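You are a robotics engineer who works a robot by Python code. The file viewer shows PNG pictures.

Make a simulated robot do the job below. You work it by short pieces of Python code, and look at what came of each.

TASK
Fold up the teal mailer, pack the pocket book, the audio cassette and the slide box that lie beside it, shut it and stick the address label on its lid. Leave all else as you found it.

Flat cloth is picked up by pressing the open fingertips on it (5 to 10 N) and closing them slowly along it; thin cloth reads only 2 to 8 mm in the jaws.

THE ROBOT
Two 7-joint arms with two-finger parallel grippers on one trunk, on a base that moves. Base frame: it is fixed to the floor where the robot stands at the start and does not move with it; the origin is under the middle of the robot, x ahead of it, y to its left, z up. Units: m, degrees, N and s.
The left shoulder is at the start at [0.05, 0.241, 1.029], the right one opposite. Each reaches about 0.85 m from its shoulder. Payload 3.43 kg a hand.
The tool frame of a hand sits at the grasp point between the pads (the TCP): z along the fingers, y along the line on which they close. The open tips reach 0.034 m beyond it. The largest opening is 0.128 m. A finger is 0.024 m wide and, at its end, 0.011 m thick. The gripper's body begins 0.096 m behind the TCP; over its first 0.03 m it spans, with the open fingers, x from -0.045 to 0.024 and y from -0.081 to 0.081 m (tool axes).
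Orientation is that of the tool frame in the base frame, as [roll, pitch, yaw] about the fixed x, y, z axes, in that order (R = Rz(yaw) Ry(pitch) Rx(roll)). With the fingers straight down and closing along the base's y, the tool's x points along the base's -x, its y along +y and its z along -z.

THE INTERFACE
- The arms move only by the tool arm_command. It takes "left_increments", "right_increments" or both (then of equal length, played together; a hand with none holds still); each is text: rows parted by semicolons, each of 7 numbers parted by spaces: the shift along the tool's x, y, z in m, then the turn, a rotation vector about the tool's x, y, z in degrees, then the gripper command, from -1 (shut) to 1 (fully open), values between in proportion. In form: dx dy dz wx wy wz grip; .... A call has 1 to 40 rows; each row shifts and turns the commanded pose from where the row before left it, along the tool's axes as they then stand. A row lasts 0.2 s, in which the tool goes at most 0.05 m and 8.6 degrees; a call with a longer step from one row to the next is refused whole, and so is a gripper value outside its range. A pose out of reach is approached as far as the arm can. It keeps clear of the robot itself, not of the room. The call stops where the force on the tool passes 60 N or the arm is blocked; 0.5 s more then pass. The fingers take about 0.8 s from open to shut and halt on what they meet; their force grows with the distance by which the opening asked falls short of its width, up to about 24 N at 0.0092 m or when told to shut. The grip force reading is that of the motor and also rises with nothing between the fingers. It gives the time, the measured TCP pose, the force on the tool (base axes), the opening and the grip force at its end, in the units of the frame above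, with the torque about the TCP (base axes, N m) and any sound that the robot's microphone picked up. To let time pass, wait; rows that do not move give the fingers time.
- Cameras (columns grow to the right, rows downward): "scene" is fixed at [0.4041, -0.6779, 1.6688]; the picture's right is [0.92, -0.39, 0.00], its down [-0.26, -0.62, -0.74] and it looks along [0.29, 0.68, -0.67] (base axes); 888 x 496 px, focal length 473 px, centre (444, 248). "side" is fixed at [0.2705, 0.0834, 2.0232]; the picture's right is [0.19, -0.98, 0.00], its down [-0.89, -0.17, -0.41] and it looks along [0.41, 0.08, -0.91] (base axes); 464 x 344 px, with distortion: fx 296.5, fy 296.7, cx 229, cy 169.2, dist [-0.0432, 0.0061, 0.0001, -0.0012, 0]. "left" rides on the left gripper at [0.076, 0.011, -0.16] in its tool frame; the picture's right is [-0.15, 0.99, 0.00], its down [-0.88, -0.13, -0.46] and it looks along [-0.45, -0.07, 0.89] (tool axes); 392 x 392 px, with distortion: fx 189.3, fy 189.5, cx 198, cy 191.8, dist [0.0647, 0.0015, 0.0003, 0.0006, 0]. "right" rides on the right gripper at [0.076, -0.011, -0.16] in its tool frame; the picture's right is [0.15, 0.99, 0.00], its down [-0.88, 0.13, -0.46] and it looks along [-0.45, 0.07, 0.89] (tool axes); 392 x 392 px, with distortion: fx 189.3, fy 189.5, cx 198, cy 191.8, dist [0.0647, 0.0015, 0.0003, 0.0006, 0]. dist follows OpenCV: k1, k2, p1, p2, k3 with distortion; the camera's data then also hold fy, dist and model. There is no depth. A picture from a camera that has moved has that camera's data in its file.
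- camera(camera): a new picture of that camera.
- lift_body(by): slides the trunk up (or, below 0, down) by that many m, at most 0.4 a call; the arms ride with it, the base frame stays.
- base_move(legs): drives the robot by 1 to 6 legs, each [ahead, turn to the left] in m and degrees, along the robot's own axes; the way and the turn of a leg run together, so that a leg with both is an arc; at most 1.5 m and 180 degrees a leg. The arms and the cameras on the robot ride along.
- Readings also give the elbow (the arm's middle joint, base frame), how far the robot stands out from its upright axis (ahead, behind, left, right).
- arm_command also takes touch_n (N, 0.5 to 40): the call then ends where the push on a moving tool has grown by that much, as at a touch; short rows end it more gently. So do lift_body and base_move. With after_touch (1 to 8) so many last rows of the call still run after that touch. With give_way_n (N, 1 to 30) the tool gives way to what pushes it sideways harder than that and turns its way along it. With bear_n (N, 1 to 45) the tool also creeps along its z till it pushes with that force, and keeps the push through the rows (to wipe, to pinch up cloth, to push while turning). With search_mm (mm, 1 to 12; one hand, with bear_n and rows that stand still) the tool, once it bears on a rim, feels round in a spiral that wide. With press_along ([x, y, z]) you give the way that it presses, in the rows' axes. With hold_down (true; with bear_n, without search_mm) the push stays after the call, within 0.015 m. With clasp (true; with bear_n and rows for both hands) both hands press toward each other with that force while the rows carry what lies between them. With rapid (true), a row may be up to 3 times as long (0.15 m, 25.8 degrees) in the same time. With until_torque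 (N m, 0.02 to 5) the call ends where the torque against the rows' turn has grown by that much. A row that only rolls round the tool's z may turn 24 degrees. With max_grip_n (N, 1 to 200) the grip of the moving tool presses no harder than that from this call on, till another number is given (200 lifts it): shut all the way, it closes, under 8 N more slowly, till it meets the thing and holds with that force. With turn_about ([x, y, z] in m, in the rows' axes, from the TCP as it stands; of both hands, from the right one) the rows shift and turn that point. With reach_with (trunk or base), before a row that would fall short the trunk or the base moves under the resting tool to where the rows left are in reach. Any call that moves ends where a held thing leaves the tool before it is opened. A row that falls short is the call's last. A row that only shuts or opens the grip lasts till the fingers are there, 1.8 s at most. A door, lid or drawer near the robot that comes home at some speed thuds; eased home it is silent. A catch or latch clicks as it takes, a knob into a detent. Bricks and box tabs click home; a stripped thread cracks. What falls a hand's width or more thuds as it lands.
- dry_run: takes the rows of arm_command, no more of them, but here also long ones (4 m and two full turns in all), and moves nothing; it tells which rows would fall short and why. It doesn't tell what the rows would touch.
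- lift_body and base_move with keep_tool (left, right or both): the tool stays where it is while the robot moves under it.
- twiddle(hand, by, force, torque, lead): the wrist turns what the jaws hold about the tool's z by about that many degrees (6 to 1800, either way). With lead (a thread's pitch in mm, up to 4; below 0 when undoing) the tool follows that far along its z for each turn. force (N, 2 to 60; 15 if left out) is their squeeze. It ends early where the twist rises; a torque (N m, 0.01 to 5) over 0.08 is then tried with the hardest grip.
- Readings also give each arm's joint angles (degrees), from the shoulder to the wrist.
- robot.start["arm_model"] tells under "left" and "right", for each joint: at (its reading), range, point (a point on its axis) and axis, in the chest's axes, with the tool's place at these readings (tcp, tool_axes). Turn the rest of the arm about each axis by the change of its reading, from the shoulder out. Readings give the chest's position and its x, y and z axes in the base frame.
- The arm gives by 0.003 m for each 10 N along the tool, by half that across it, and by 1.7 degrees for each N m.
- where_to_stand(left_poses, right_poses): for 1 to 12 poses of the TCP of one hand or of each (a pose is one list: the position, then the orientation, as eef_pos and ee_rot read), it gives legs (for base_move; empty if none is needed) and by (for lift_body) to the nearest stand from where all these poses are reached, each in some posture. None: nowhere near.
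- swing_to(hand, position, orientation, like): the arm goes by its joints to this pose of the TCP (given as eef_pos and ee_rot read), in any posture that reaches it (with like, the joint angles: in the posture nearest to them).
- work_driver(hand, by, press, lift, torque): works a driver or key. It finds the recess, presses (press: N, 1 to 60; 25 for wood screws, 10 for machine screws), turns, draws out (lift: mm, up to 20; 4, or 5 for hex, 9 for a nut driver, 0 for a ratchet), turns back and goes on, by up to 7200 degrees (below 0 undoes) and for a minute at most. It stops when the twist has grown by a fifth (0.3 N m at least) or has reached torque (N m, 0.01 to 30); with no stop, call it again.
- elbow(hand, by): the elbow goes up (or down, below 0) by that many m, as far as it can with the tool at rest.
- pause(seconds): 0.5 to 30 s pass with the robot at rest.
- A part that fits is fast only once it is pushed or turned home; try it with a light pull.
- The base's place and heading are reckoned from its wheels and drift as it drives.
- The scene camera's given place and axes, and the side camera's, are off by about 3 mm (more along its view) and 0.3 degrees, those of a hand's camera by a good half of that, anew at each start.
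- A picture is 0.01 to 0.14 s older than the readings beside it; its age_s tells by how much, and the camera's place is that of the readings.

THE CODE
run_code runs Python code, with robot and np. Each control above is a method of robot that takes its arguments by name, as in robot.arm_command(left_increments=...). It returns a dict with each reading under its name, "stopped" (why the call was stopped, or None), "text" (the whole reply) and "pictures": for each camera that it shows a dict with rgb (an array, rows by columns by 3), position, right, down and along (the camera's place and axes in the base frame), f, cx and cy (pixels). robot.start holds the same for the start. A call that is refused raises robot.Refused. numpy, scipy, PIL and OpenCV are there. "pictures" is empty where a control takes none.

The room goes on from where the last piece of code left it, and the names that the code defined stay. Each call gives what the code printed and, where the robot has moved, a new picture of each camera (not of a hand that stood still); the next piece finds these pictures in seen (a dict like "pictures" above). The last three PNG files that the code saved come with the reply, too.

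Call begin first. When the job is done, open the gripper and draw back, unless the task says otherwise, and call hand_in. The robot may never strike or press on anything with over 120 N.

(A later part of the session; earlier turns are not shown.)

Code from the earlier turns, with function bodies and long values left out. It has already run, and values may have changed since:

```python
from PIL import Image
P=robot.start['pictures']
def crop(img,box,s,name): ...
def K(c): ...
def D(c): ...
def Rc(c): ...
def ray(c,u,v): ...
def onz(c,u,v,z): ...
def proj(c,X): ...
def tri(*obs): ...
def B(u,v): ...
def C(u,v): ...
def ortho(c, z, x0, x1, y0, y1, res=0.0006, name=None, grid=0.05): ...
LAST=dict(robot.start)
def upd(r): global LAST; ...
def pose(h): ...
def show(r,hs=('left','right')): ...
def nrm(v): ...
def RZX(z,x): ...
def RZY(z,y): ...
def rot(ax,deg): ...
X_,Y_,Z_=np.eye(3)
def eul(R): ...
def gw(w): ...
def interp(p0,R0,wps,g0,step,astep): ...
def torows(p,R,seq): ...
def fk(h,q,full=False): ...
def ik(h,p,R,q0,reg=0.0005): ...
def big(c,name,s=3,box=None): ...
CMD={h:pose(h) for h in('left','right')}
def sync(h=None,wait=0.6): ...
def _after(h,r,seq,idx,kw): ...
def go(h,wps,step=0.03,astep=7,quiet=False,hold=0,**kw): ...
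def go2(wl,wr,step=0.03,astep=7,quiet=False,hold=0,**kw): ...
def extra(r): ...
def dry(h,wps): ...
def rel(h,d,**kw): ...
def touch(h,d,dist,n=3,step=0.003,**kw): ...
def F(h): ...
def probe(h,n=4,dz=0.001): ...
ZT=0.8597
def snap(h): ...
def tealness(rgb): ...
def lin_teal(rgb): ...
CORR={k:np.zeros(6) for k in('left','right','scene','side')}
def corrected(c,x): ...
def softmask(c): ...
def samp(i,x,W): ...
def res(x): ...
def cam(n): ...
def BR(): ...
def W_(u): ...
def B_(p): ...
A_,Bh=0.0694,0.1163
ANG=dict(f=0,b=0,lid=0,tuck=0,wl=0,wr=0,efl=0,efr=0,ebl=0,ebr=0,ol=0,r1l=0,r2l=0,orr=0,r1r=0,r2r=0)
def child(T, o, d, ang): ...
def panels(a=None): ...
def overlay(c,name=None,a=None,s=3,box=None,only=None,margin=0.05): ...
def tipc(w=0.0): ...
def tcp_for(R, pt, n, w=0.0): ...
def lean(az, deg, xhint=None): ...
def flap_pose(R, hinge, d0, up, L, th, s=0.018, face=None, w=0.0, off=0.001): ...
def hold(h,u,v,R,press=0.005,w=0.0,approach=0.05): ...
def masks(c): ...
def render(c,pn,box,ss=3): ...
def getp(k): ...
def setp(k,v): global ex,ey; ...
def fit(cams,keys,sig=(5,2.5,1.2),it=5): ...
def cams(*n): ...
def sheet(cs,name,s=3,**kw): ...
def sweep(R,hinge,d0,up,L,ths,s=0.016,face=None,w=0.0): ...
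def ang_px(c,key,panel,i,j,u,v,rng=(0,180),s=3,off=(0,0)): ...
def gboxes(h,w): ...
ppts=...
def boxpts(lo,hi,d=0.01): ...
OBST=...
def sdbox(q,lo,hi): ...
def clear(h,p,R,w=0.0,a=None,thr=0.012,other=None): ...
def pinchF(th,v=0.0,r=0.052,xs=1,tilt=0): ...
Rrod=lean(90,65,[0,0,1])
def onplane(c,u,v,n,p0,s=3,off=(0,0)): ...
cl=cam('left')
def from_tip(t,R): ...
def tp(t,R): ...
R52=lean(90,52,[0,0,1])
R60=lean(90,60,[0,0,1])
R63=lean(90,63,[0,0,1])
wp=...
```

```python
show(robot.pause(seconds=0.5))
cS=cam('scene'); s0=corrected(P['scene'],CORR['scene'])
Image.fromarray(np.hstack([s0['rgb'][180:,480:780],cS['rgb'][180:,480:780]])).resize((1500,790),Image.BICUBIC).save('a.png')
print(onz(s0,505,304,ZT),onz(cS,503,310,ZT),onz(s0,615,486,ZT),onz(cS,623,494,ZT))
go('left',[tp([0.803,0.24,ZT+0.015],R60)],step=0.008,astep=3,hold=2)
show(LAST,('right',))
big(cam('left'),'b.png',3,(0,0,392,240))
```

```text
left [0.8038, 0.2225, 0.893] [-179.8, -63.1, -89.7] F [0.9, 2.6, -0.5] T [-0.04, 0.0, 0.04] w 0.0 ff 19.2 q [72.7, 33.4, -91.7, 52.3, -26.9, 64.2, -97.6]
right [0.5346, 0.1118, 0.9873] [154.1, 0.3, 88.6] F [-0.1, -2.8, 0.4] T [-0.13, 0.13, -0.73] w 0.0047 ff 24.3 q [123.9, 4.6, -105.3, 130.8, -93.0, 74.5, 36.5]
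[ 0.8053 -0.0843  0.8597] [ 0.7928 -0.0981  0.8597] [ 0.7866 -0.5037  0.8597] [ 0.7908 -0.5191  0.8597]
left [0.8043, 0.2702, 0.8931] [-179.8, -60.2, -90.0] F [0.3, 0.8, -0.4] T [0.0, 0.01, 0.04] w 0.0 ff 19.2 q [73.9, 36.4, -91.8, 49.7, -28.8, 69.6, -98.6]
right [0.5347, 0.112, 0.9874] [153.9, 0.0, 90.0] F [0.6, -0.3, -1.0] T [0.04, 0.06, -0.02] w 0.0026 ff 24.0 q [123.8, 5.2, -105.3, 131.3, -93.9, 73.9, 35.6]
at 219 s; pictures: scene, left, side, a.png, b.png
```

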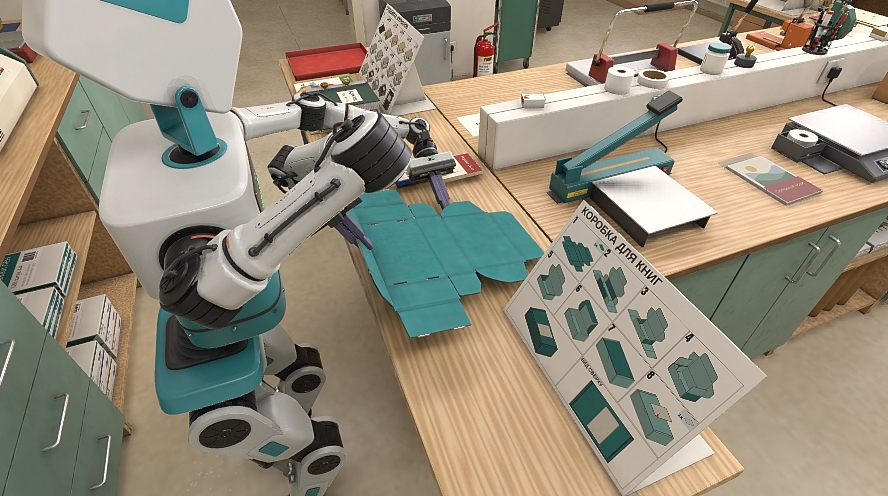

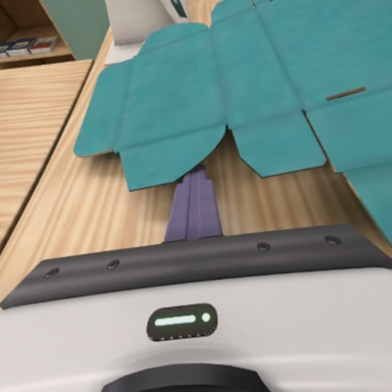

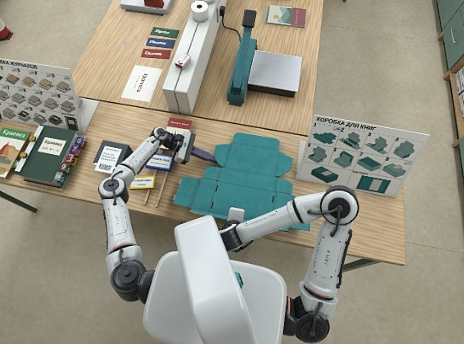

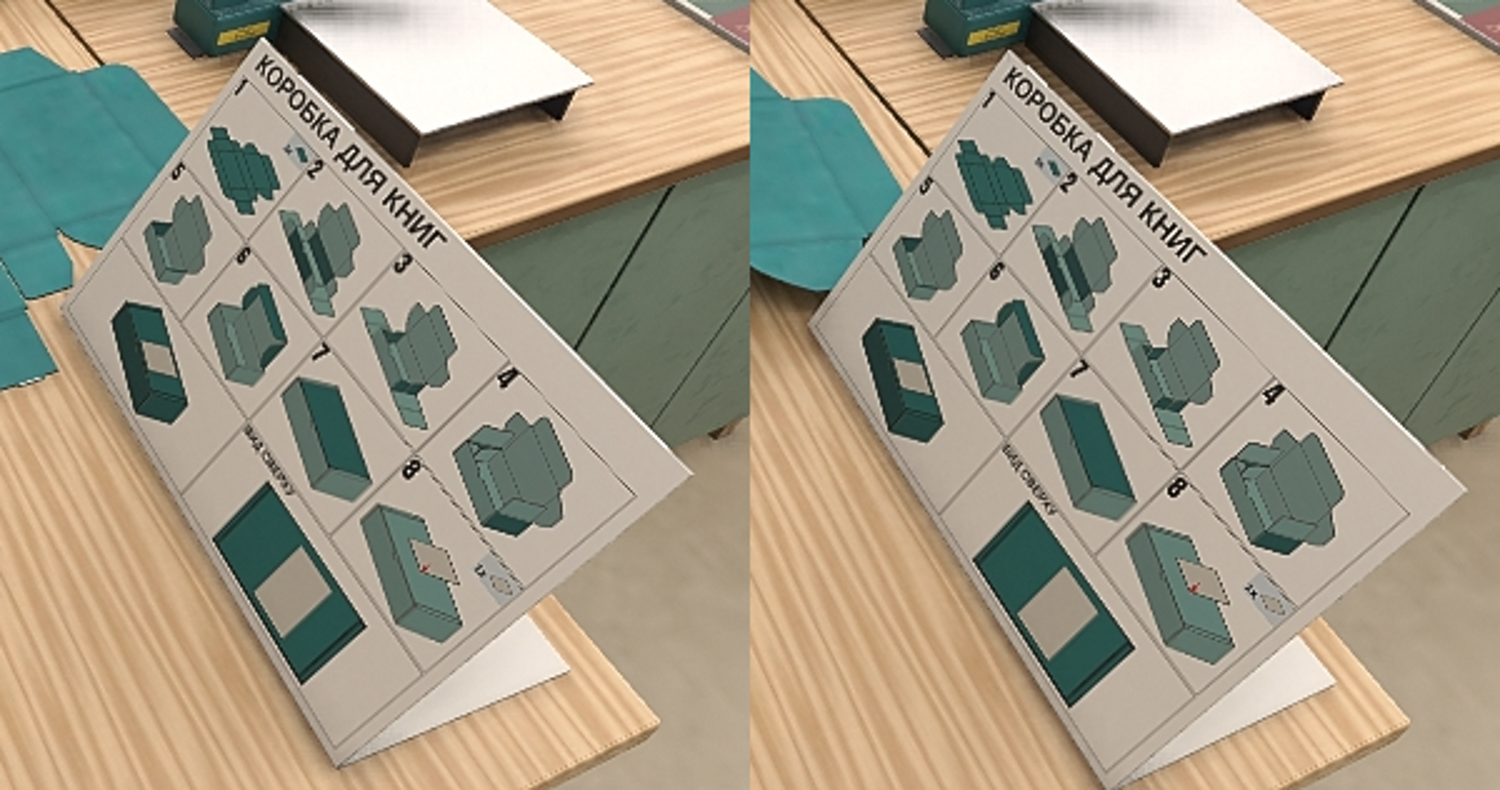

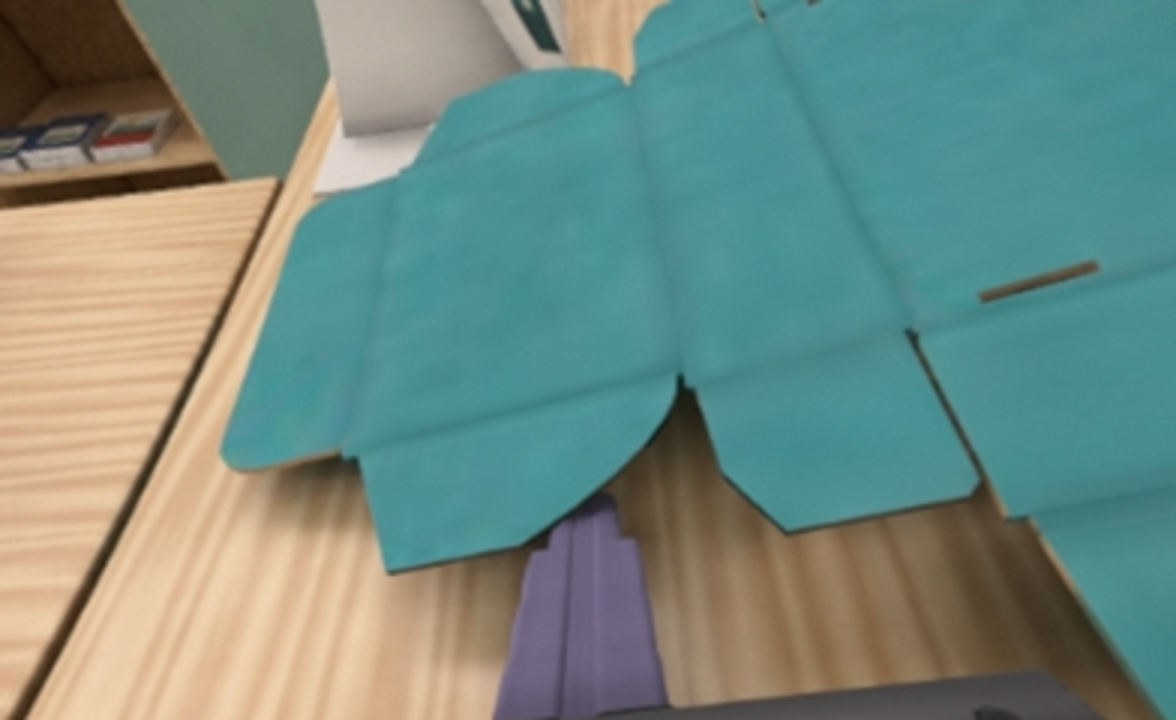

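```python
OBST['sign']=ppts(np.array([[0.792,-0.096,0.86],[0.934,-0.103,1.132],[0.934,-0.525,1.126],[0.79,-0.52,0.86]]),0.01)
pR0,RR0=CMD['right']
def about(p,R,c,ax,deg): Q=rot(ax,deg); c=np.array(c,float); return c+Q@(p-c),Q@R
p,R=about(pR0,RR0,[0.6,0.11,ZT+0.04],X_,10); p=p+[0,0.005,0.025]
r=dry('right',[(p,R)])
if 'every' in r['text']:
    go('right',[(p,R)],step=0.006,astep=2,hold=3)
    cl=cam('left'); big(cl,'a.png',3,(0,0,392,240))
```

```text
DRY right 1 every row is in reach
right [0.5362, 0.101, 1.0104] [154.0, -9.9, 89.8] F [-0.1, -0.6, -0.3] T [-0.04, 0.08, -0.01] w 0.0026 ff 23.5 q [124.5, 16.8, -103.8, 138.3, -98.1, 69.1, 36.8]
at 220 s; pictures: scene, right, side, a.png
```

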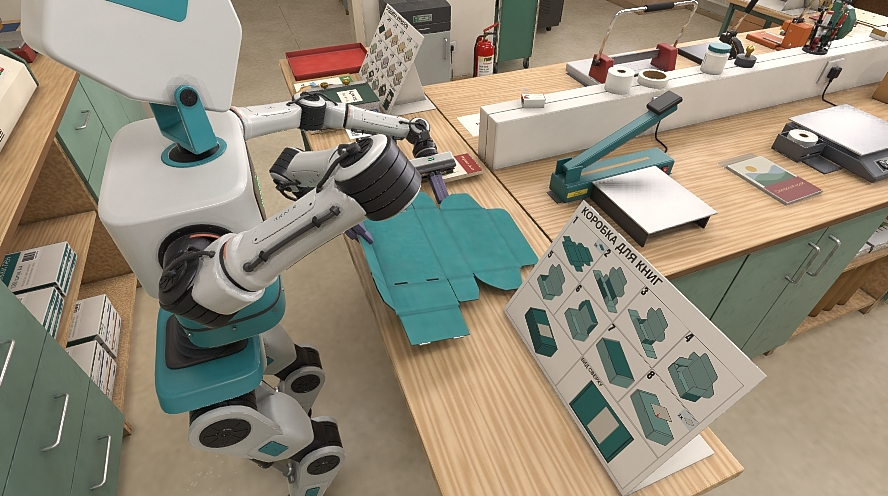

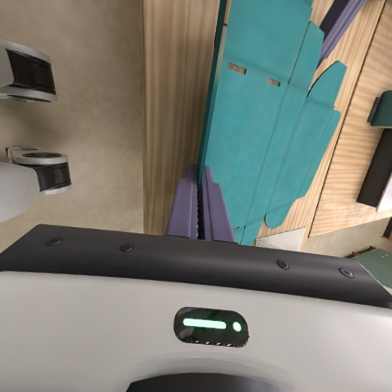

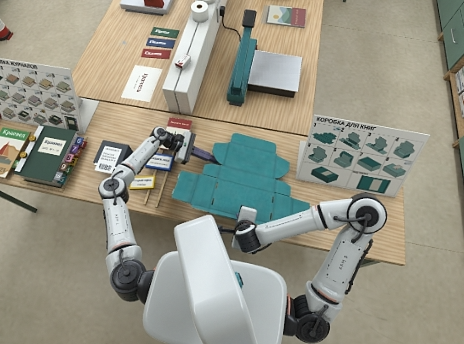

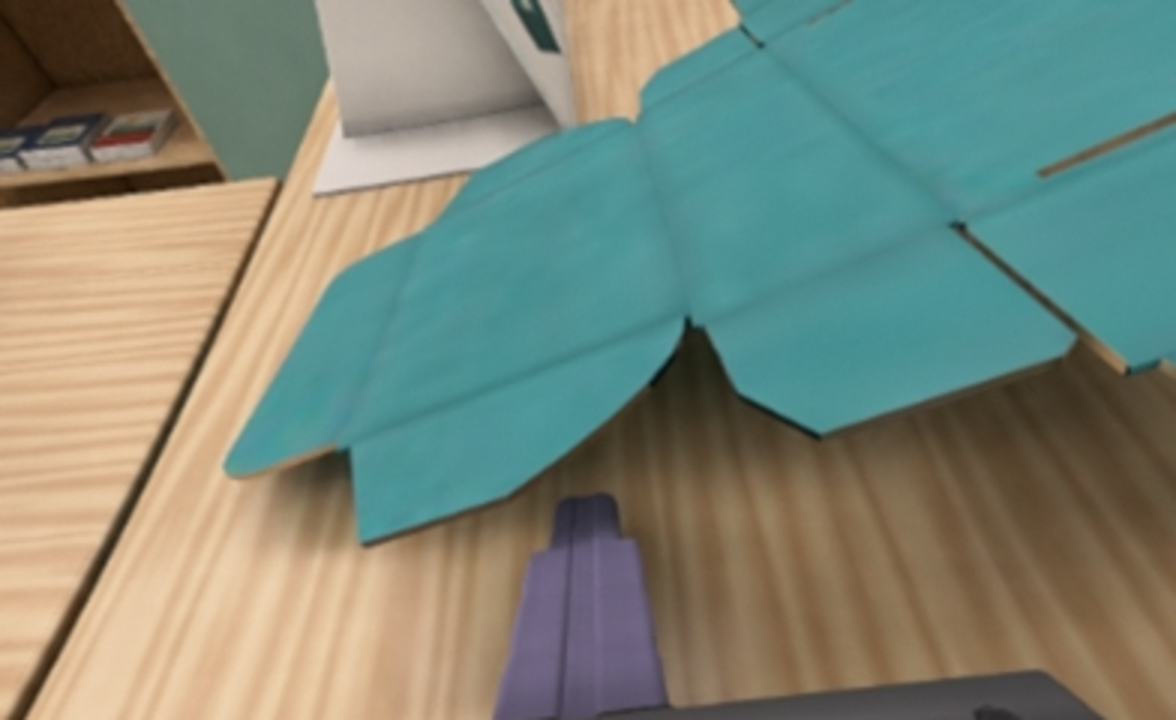

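```python
go('left',[tp([0.812,0.22,ZT+0.015],R60),tp([0.812,0.195,ZT+0.016],R63)],step=0.005,astep=2,touch_n=1.5)
big(cam('left'),'a.png',3,(0,0,392,240))
go('right',[(pR0,RR0)],step=0.006,astep=2,hold=1); print(F('left'))
p,R=pinchF(72); go('right',[(p+[0.006,0,0.03],R)],step=0.006,astep=2,hold=2); print(F('left'))
big(cam('left'),'b.png',3,(0,0,392,240))
```

```text
left [0.8118, 0.225, 0.8918] [-179.8, -62.7, -90.1] F [0.1, 0.8, -0.3] T [0.02, 0.01, 0.01] w 0.0 ff 19.1 q [72.1, 31.2, -90.0, 47.5, -28.0, 67.1, -98.4]
right [0.5372, 0.111, 0.9877] [153.9, -0.5, 89.9] F [0.4, -0.7, -1.0] T [0.05, 0.01, -0.21] w 0.0026 ff 24.3 q [123.4, 5.6, -105.6, 131.5, -94.5, 73.8, 35.8]
[-0.1  0.9 -0.5]
right [0.5425, 0.1113, 0.9402] [161.9, 0.2, 89.7] F [0.0, -0.8, 0.4] T [0.09, -0.08, -0.28] w 0.0026 ff 23.8 q [116.3, 6.2, -111.4, 126.4, -95.6, 68.9, 29.9]
[-0.8  0.9 -0.8]
at 227 s; pictures: scene, right, left, side, a.png, b.png
```

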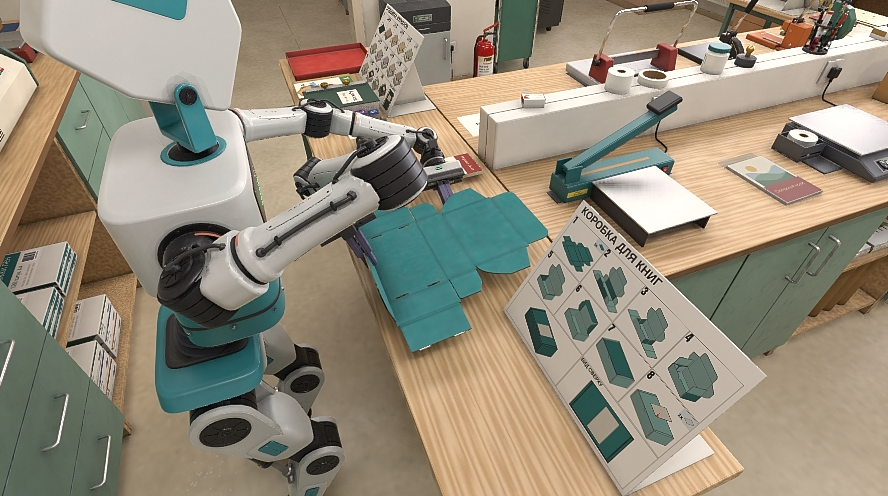

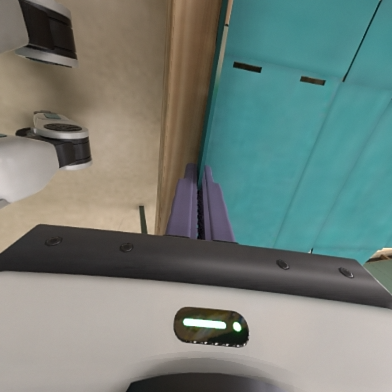

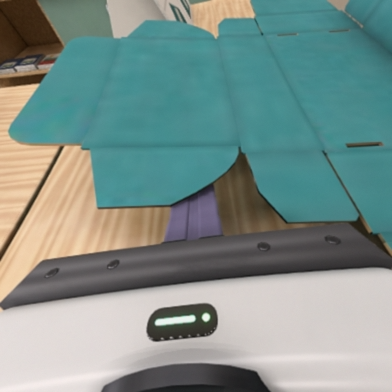

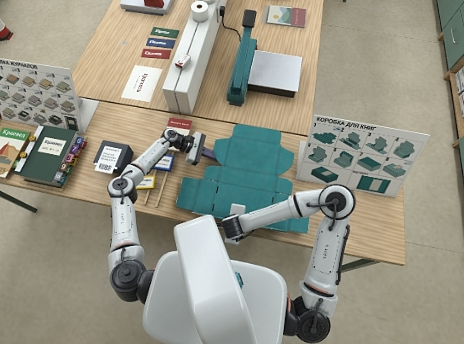

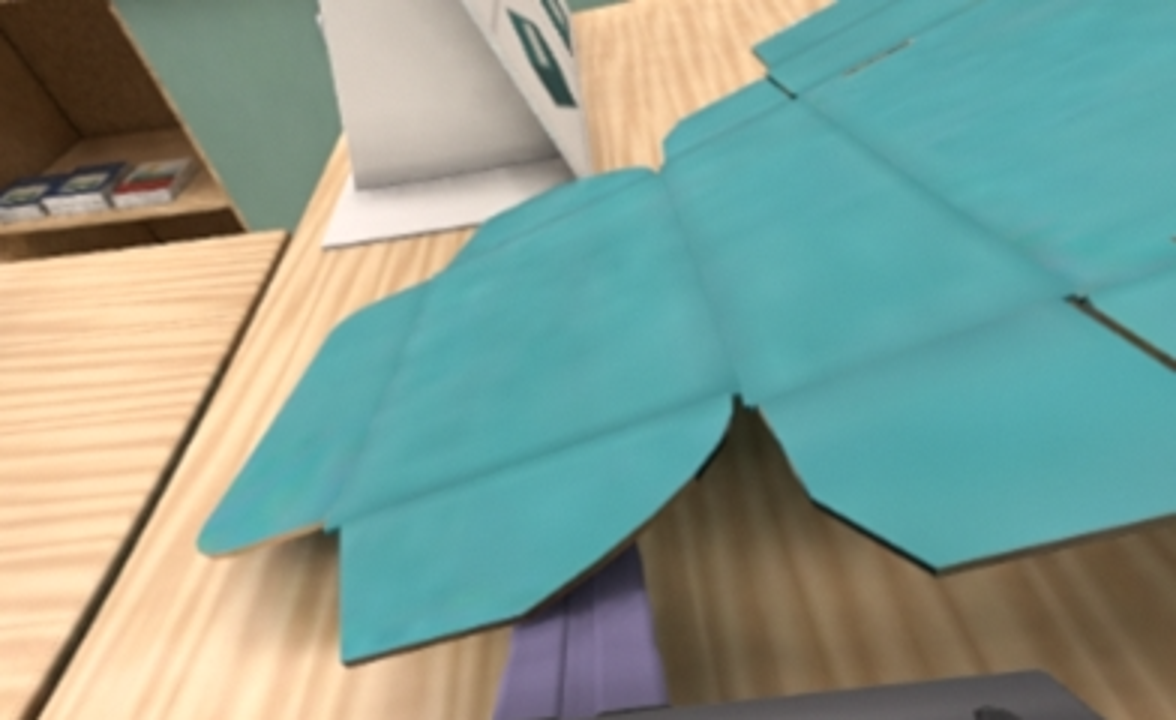

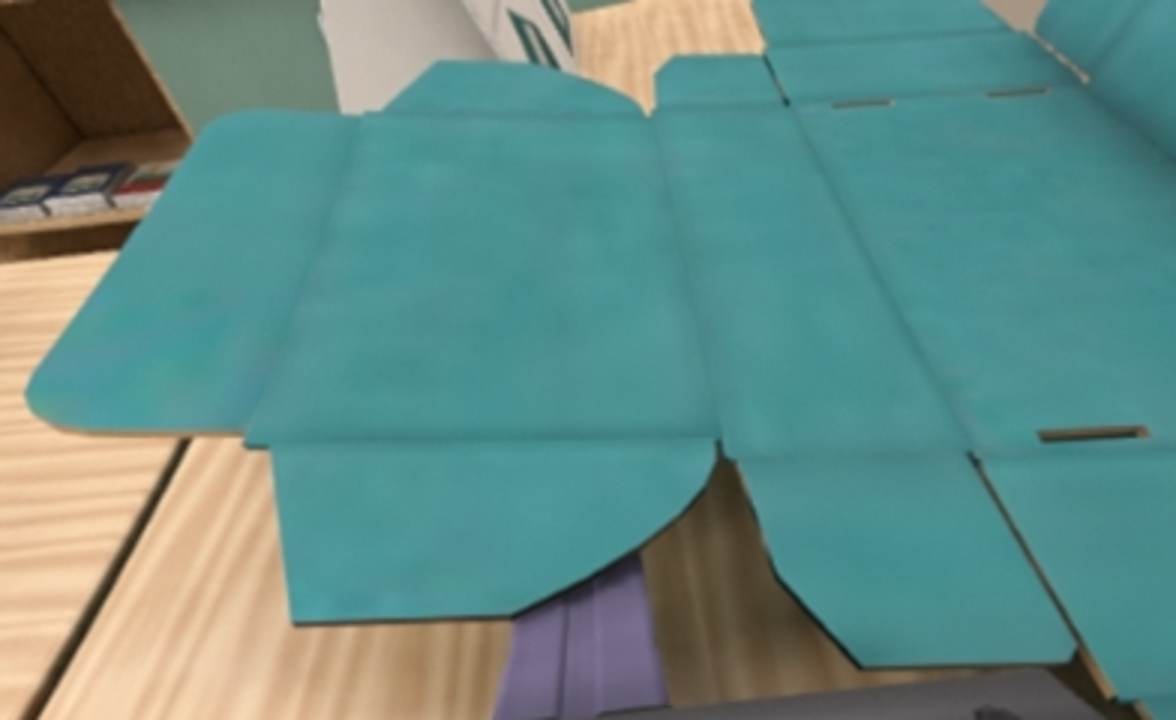

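```python
p,R=pinchF(85); go('right',[(p+[0.006,0,0.004],R)],step=0.006,astep=2.5,hold=2); print(F('left'))
p,R=pinchF(100); go('right',[(p+[0.008,0,0.001],R)],step=0.006,astep=2.5,hold=2); print(F('left'))
big(cam('scene'),'a.png',5,(340,170,560,370))
p,R=pinchF(88); go('right',[(p+[0.008,0,0.001],R)],step=0.006,astep=2.5,hold=1,quiet=True)
go('right',[(None,None,gw(0.04))],hold=3,quiet=True)
rel('right',[0,0,0.07],step=0.02,hold=2)
cs=cams(); sheet([cs[1],cs[2]],'b.png',a=dict(f=80,b=25))
```

```text
right [0.5545, 0.112, 0.9178] [174.8, -0.6, 89.6] F [0.5, -0.8, 0.7] T [0.24, -0.15, -0.33] w 0.0027 ff 23.6 q [109.2, 10.9, -111.9, 116.6, -85.7, 66.4, 12.5]
[-0.3  0.7 -1. ]
right [0.5723, 0.1115, 0.9144] [-170.3, -0.5, 89.8] F [0.5, -1.3, 0.8] T [0.28, -0.14, -0.41] w 0.0027 ff 24.0 q [102.2, 12.6, -108.8, 101.4, -70.7, 72.7, -7.6]
[ 0.4  2.  -1.3]
right [0.5598, 0.1119, 0.9864] [178.0, 0.1, 90.0] F [0.5, -0.1, -0.5] T [0.0, -0.02, 0.02] w 0.0395 ff 0.2 q [114.4, 13.5, -104.5, 112.8, -72.8, 73.9, 3.9]
at 236 s; pictures: scene, right, side, a.png, b.png
```

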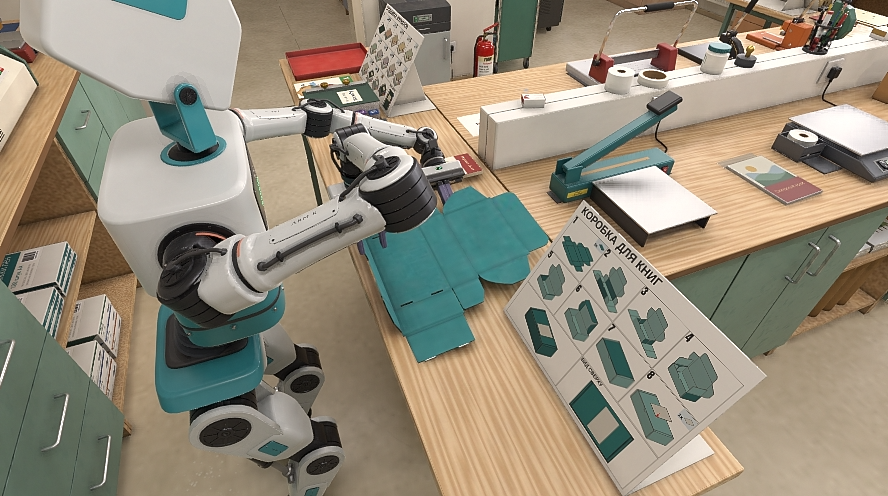

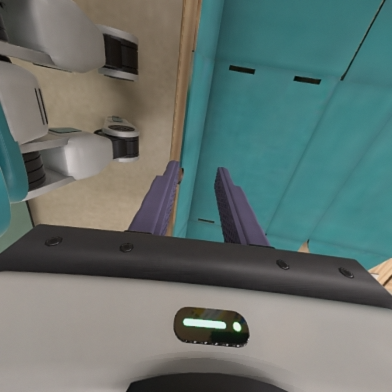

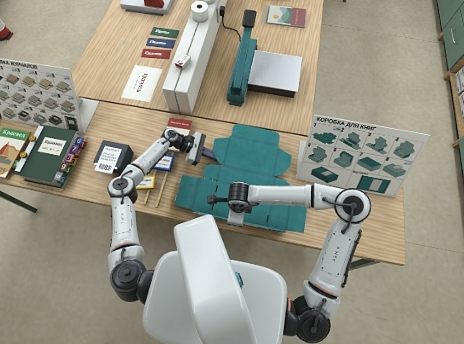

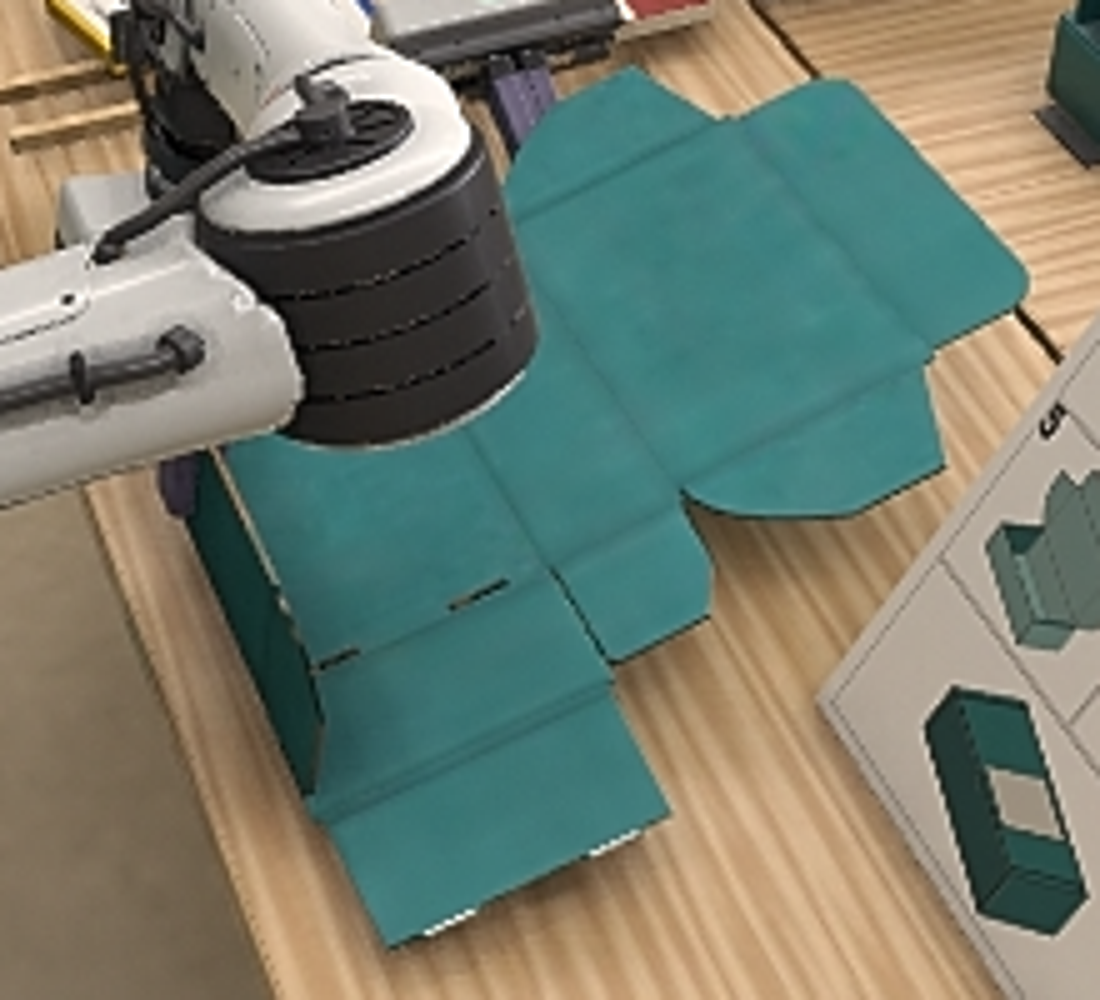

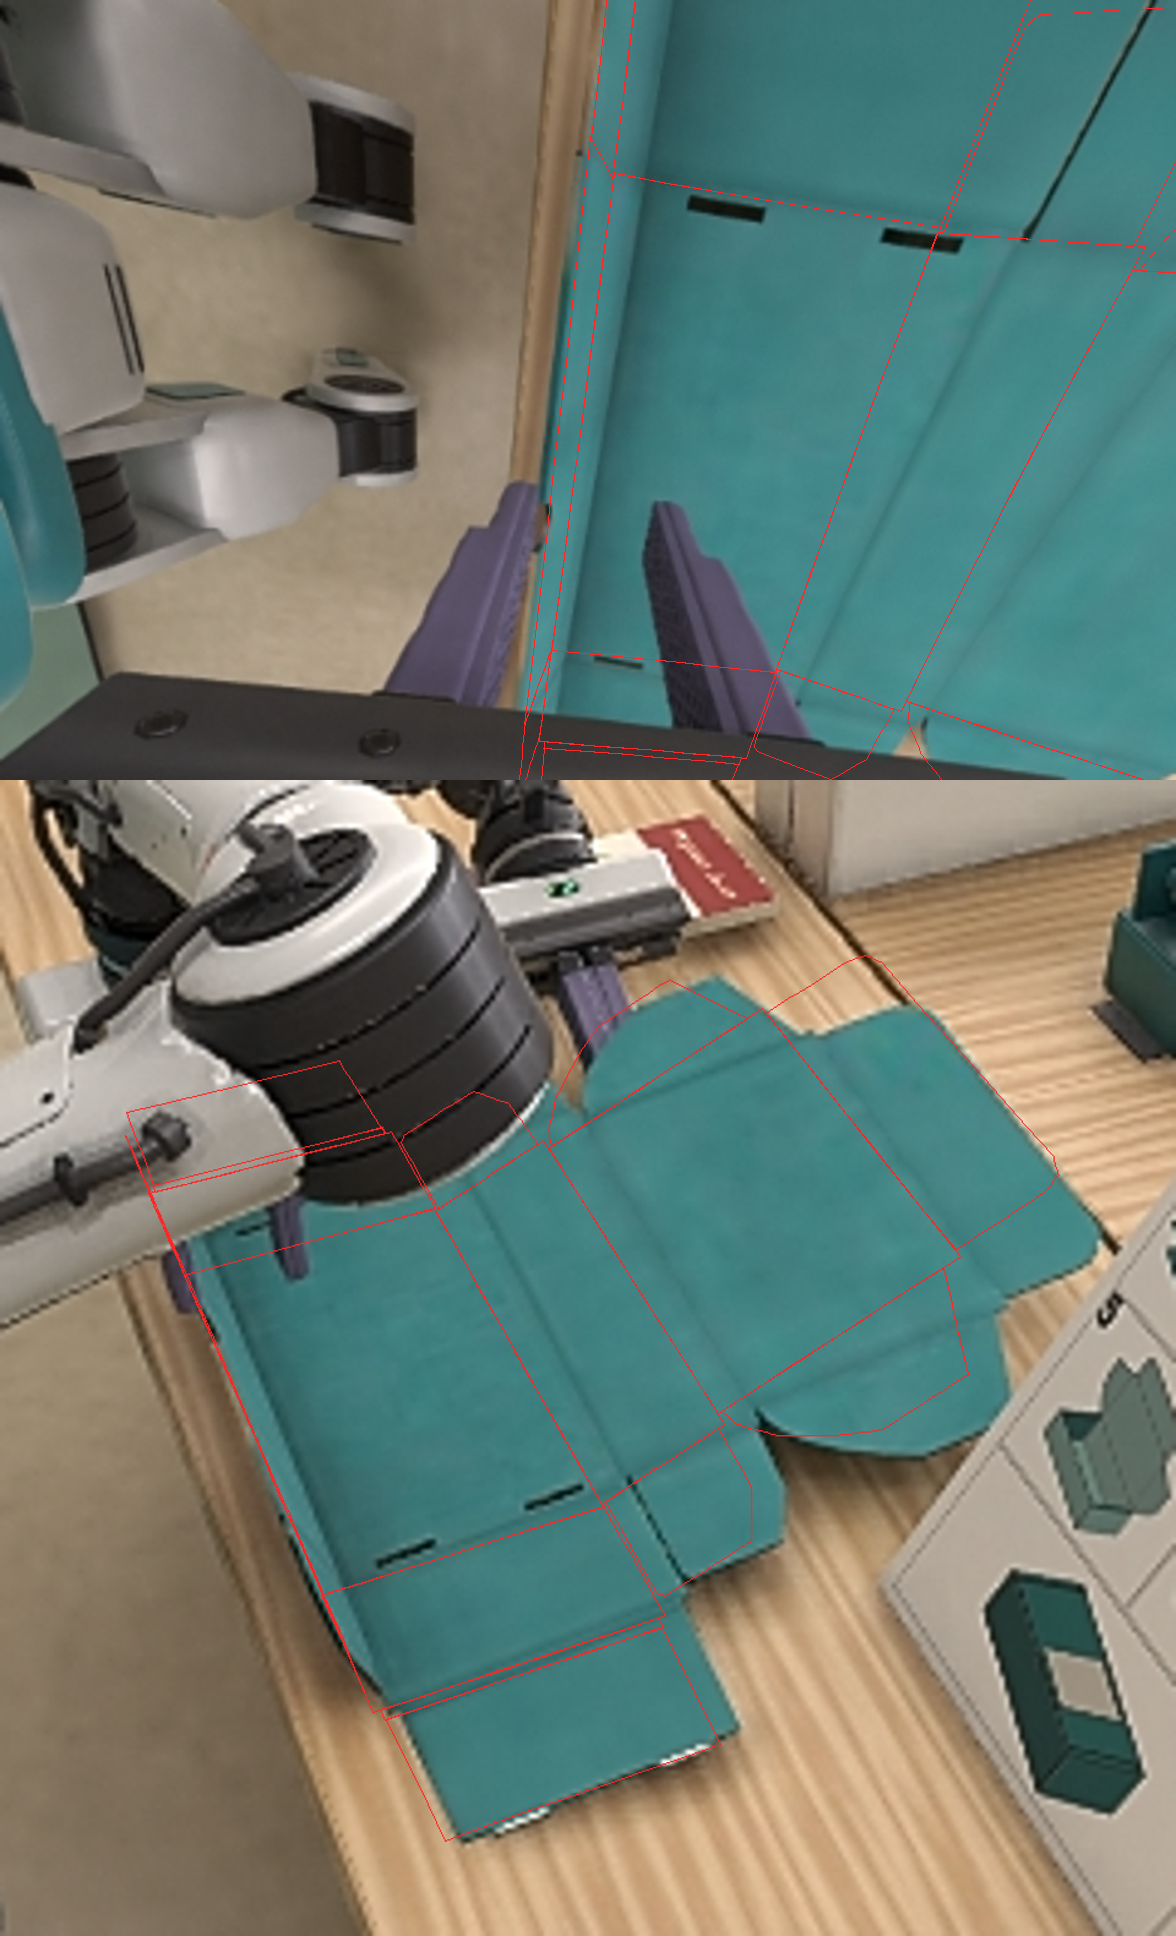

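```python
setp('x',632);ANG['f']=78
Rh=lean(270,54,[0,0,1])
ph=tcp_for(Rh,W_([-0.008,-0.086,0.001]),Z_)
for b,l in[(25,5),(90,15),(110,15),(125,15),(130,15),(135,0)]:
    print(b,l,clear('right',ph,Rh,0,dict(b=b,lid=l),thr=0.015))
print(clear('right',ph+[0,0,0.04],Rh,0,dict(b=25),thr=0.015))
dry('right',[([0.60,0.05,1.02],lean(270,20,[0,1,0]),-1),(ph+[0,0,0.07],Rh),(ph,Rh)])
```

```text
25 5 ['floor/tip1:2', 'orr/tip1:14', 'table/tip1:1', 'table/tip-1:1']
90 15 ['floor/tip1:2', 'orr/tip1:14', 'table/tip1:1', 'table/tip-1:1']
110 15 ['floor/tip1:2', 'wr/body:11', 'orr/tip1:14', 'table/tip1:1', 'table/tip-1:1']
125 15 ['floor/tip1:2', 'wr/fin1:3', 'orr/tip1:14', 'table/tip1:1', 'table/tip-1:1']
130 15 ['floor/tip1:2', 'wr/fin1:-2', 'orr/tip1:14', 'table/tip1:1', 'table/tip-1:1']
135 0 ['floor/tip1:2', 'b/fin1:12', 'ebr/fin1:15', 'lid/fin1:12', 'wr/fin1:-2', 'orr/tip1:14', 'table/tip1:1', 'table/tip-1:1']
[]
DRY right 4 every row is in reach
at 236 s; pictures: scene, side
```

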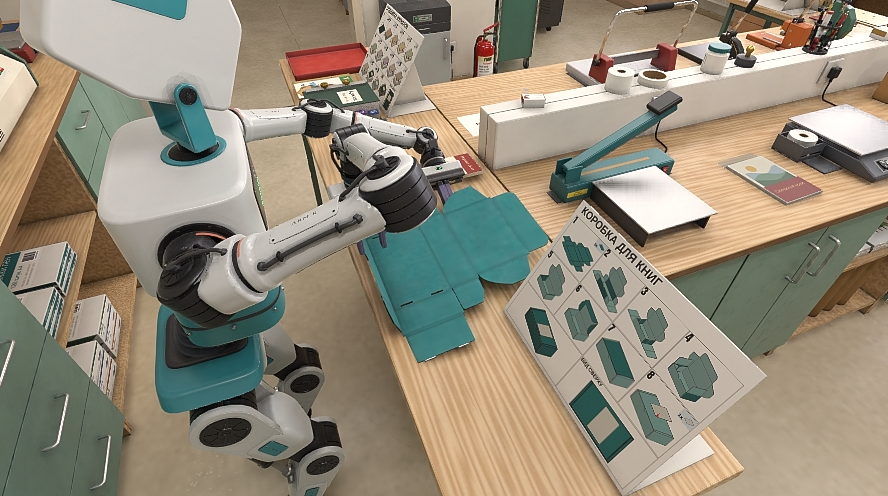

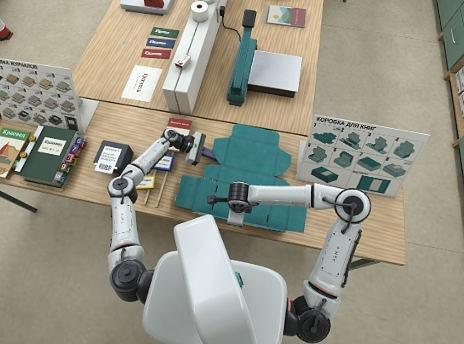

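```python
Rh=lean(270,58,[0,0,1]); ph=tcp_for(Rh,W_([-0.012,-0.084,0.001]),Z_)
go('right',[([0.60,0.05,1.02],lean(270,20,[0,1,0]),-1),(ph+[0,0,0.07],Rh),(ph+[0,0,0.025],Rh)],quiet=True,hold=1)
go('right',[(ph+[0.002,0,0.0],Rh)],step=0.003,hold=2)
go('right',[(ph+[0.002,0,-0.007],Rh)],step=0.002,hold=3); print(F('left'))
ANG.update(b=22,lid=3,wl=10,f=80); cs=cams(); fit(cs,['x','y','yaw','b','lid','wl','f']); sheet(cs[:3],'a.png',s=2)
```

```text
right [0.6196, -0.0006, 0.8939] [179.3, -58.6, 90.6] F [-0.4, -1.7, 11.6] T [0.24, -0.01, 0.03] w 0.0001 ff 18.7 q [69.1, 63.7, -94.7, 107.2, -42.4, 40.5, -83.8]
right [0.6215, -0.0017, 0.891] [178.6, -59.2, 91.1] F [0.2, -0.6, 19.4] T [0.41, -0.05, 0.03] w 0.0001 ff 18.8 q [68.0, 63.4, -94.1, 106.4, -41.7, 40.4, -85.2]
[ 0.   1.  -2.8]
fit {'x': (637.8, 0.1), 'y': (101.8, 0.2), 'yaw': (-2.0, 0.0), 'b': (26.7, 0.1), 'lid': (-7.0, 0.2), 'wl': (26.0, 0.2), 'f': (75.1, 0.2)} res 8044
at 242 s; pictures: scene, right, side
```

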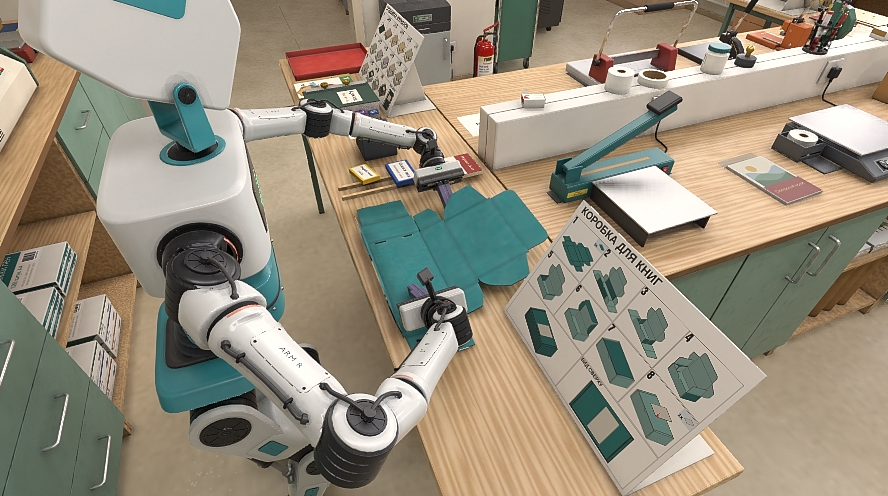

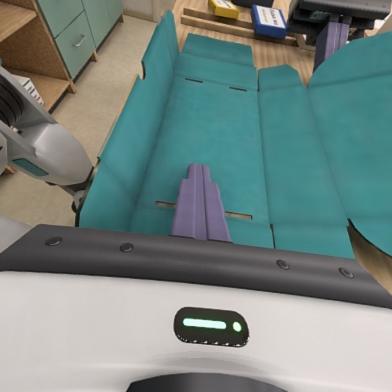

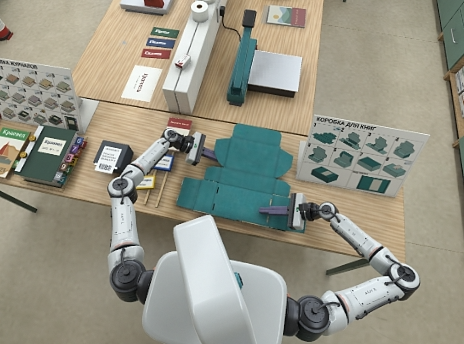

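```python
def sheet(cs,name,s=3,**kw):
    ims=[overlay(c,s=s,**kw) for c in cs]; w=1000 if len(ims)<3 else 900; ims=[i.resize((w,int(i.height*w/i.width)),Image.LANCZOS) for i in ims]
    if len(ims)<3:
        S_=Image.new('RGB',(w,sum(i.height for i in ims))); y=0
        for i in ims: S_.paste(i,(0,y)); y+=i.height
    else:
        h0=max(i.height for i in ims[:2]); S_=Image.new('RGB',(2*w,h0+max(i.height for i in ims[2:])))
        for k,i in enumerate(ims): S_.paste(i,((k%2)*w,(k//2)*h0))
    S_.thumbnail((1800,1800)); S_.save(name)
rel('right',[0,0,-0.005],step=0.002,hold=3)
cs=cams(); fit(cs,['x','y','yaw','b','lid','wl','f']); sheet(cs,'a.png')
```

```text
right [0.6212, -0.0009, 0.8912] [178.6, -59.6, 91.2] F [-1.0, -0.6, 25.0] T [0.58, 0.0, -0.01] w 0.0001 ff 19.0 q [67.3, 63.3, -93.7, 106.1, -41.0, 40.5, -86.2]
fit {'x': (637.3, 0.1), 'y': (102.1, 0.2), 'yaw': (-2.0, 0.0), 'b': (25.7, 0.1), 'lid': (-4.2, 0.2), 'wl': (26.7, 0.2), 'f': (75.5, 0.2)} res 7431
at 243 s; pictures: scene, side, a.png
```

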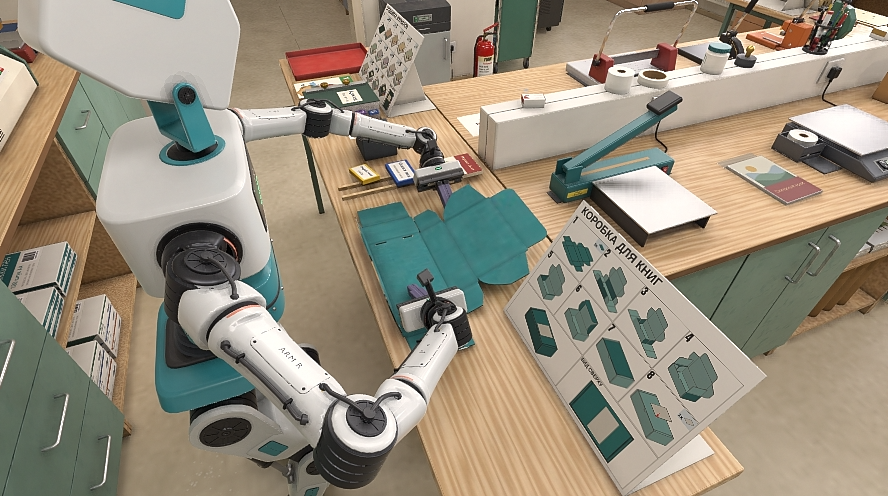

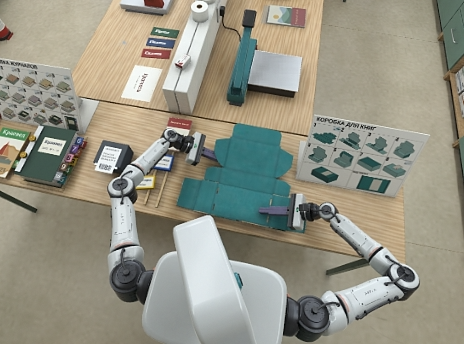

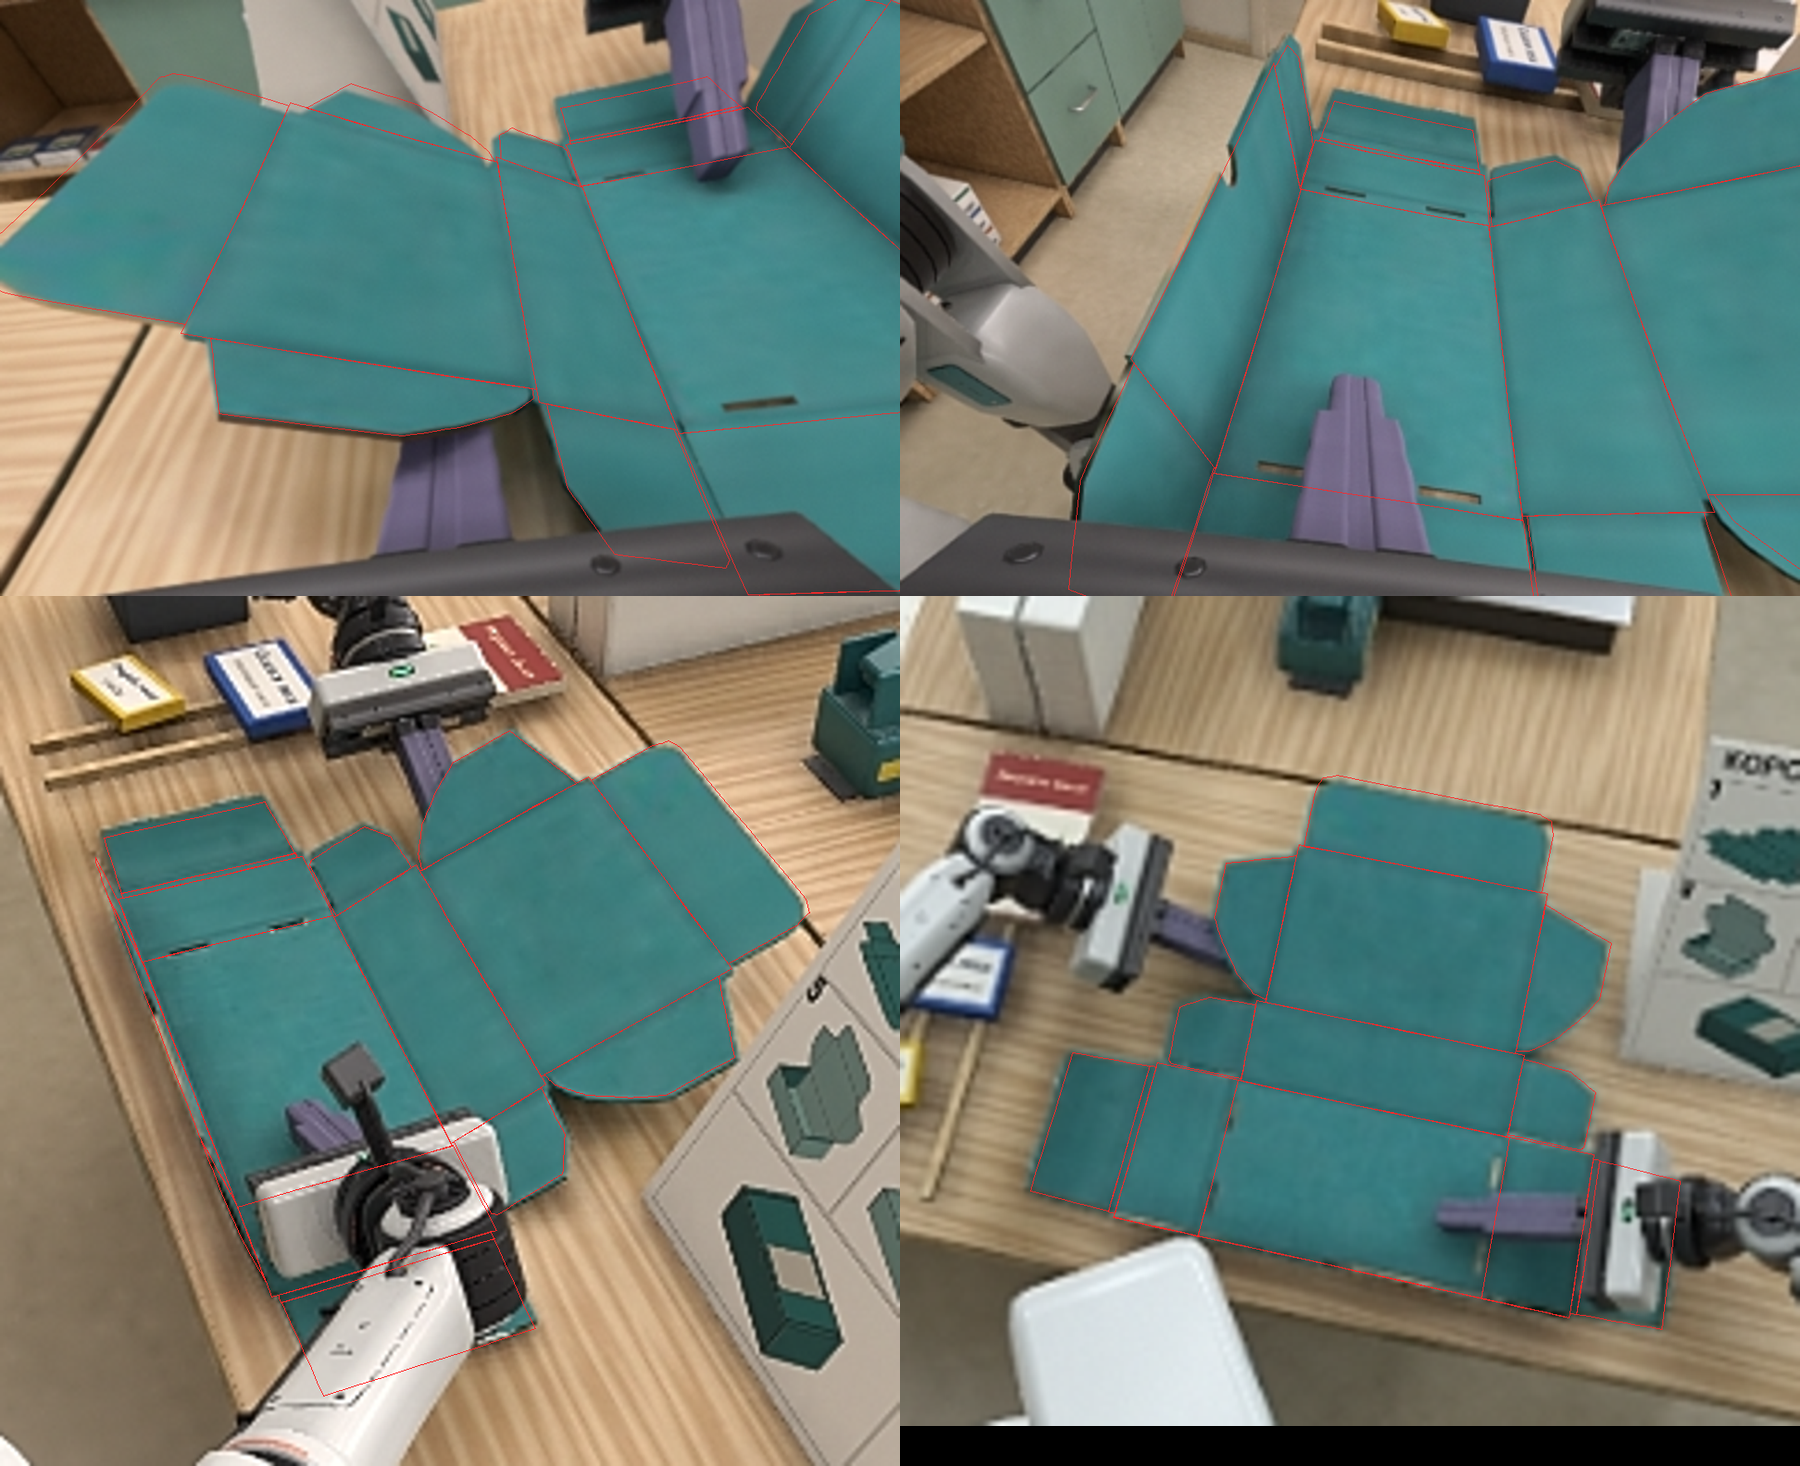

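```python
def arcB(phi,r=0.105,v=0.09,R=None):
    t=np.radians(phi); return tp(W_([A_+r*np.cos(t),v,r*np.sin(t)]),R63 if R is None else R)
print(B_(CMD['left'][0]+CMD['left'][1][:,2]*0.034))
R63b=rot(Z_,-2)@R63
dry('left',[arcB(t,R=R63b) for t in(20,50,80,110,130)])
for a,b in((12,31),(34,56),(60,83)):
    go('left',[arcB(t,R=R63b) for t in range(a,b,4)],step=0.008,hold=3); print(F('right'))
ANG.update(b=85,lid=8,wl=10); cs=cams(); fit(cs,['x','y','yaw','b','lid','wl']); sheet(cs,'a.png')
```

```text
[0.1713 0.099  0.015 ]
DRY left 5 every row is in reach
left [0.8007, 0.2158, 0.9262] [-179.2, -62.8, -92.4] F [1.2, 1.3, -3.7] T [-0.03, -0.07, -0.02] w 0.0 ff 18.6 q [75.0, 33.4, -89.9, 53.8, -29.2, 66.5, -94.6]
[-0.2 -0.3 25.9]
left [0.7715, 0.2164, 0.9621] [-179.3, -62.9, -92.4] F [1.5, 1.5, -2.0] T [-0.01, -0.01, -0.01] w 0.0 ff 18.7 q [79.0, 41.5, -92.0, 69.1, -29.2, 61.1, -88.8]
[ 1.1 -0.6 23.5]
left [0.7288, 0.2198, 0.9811] [-179.1, -62.8, -92.4] F [3.0, -0.4, -1.2] T [0.02, -0.08, 0.04] w 0.0 ff 18.7 q [80.6, 50.0, -92.3, 84.4, -31.4, 55.6, -83.7]
[-0.6  0.1 24.1]
fit {'x': (641.0, 0.1), 'y': (100.4, 0.2), 'yaw': (-4.3, 0.0), 'b': (89.1, 0.1), 'lid': (3.8, 0.2), 'wl': (18.6, 0.7)} res 10583
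at 249 s; pictures: scene, left, side, a.png
```

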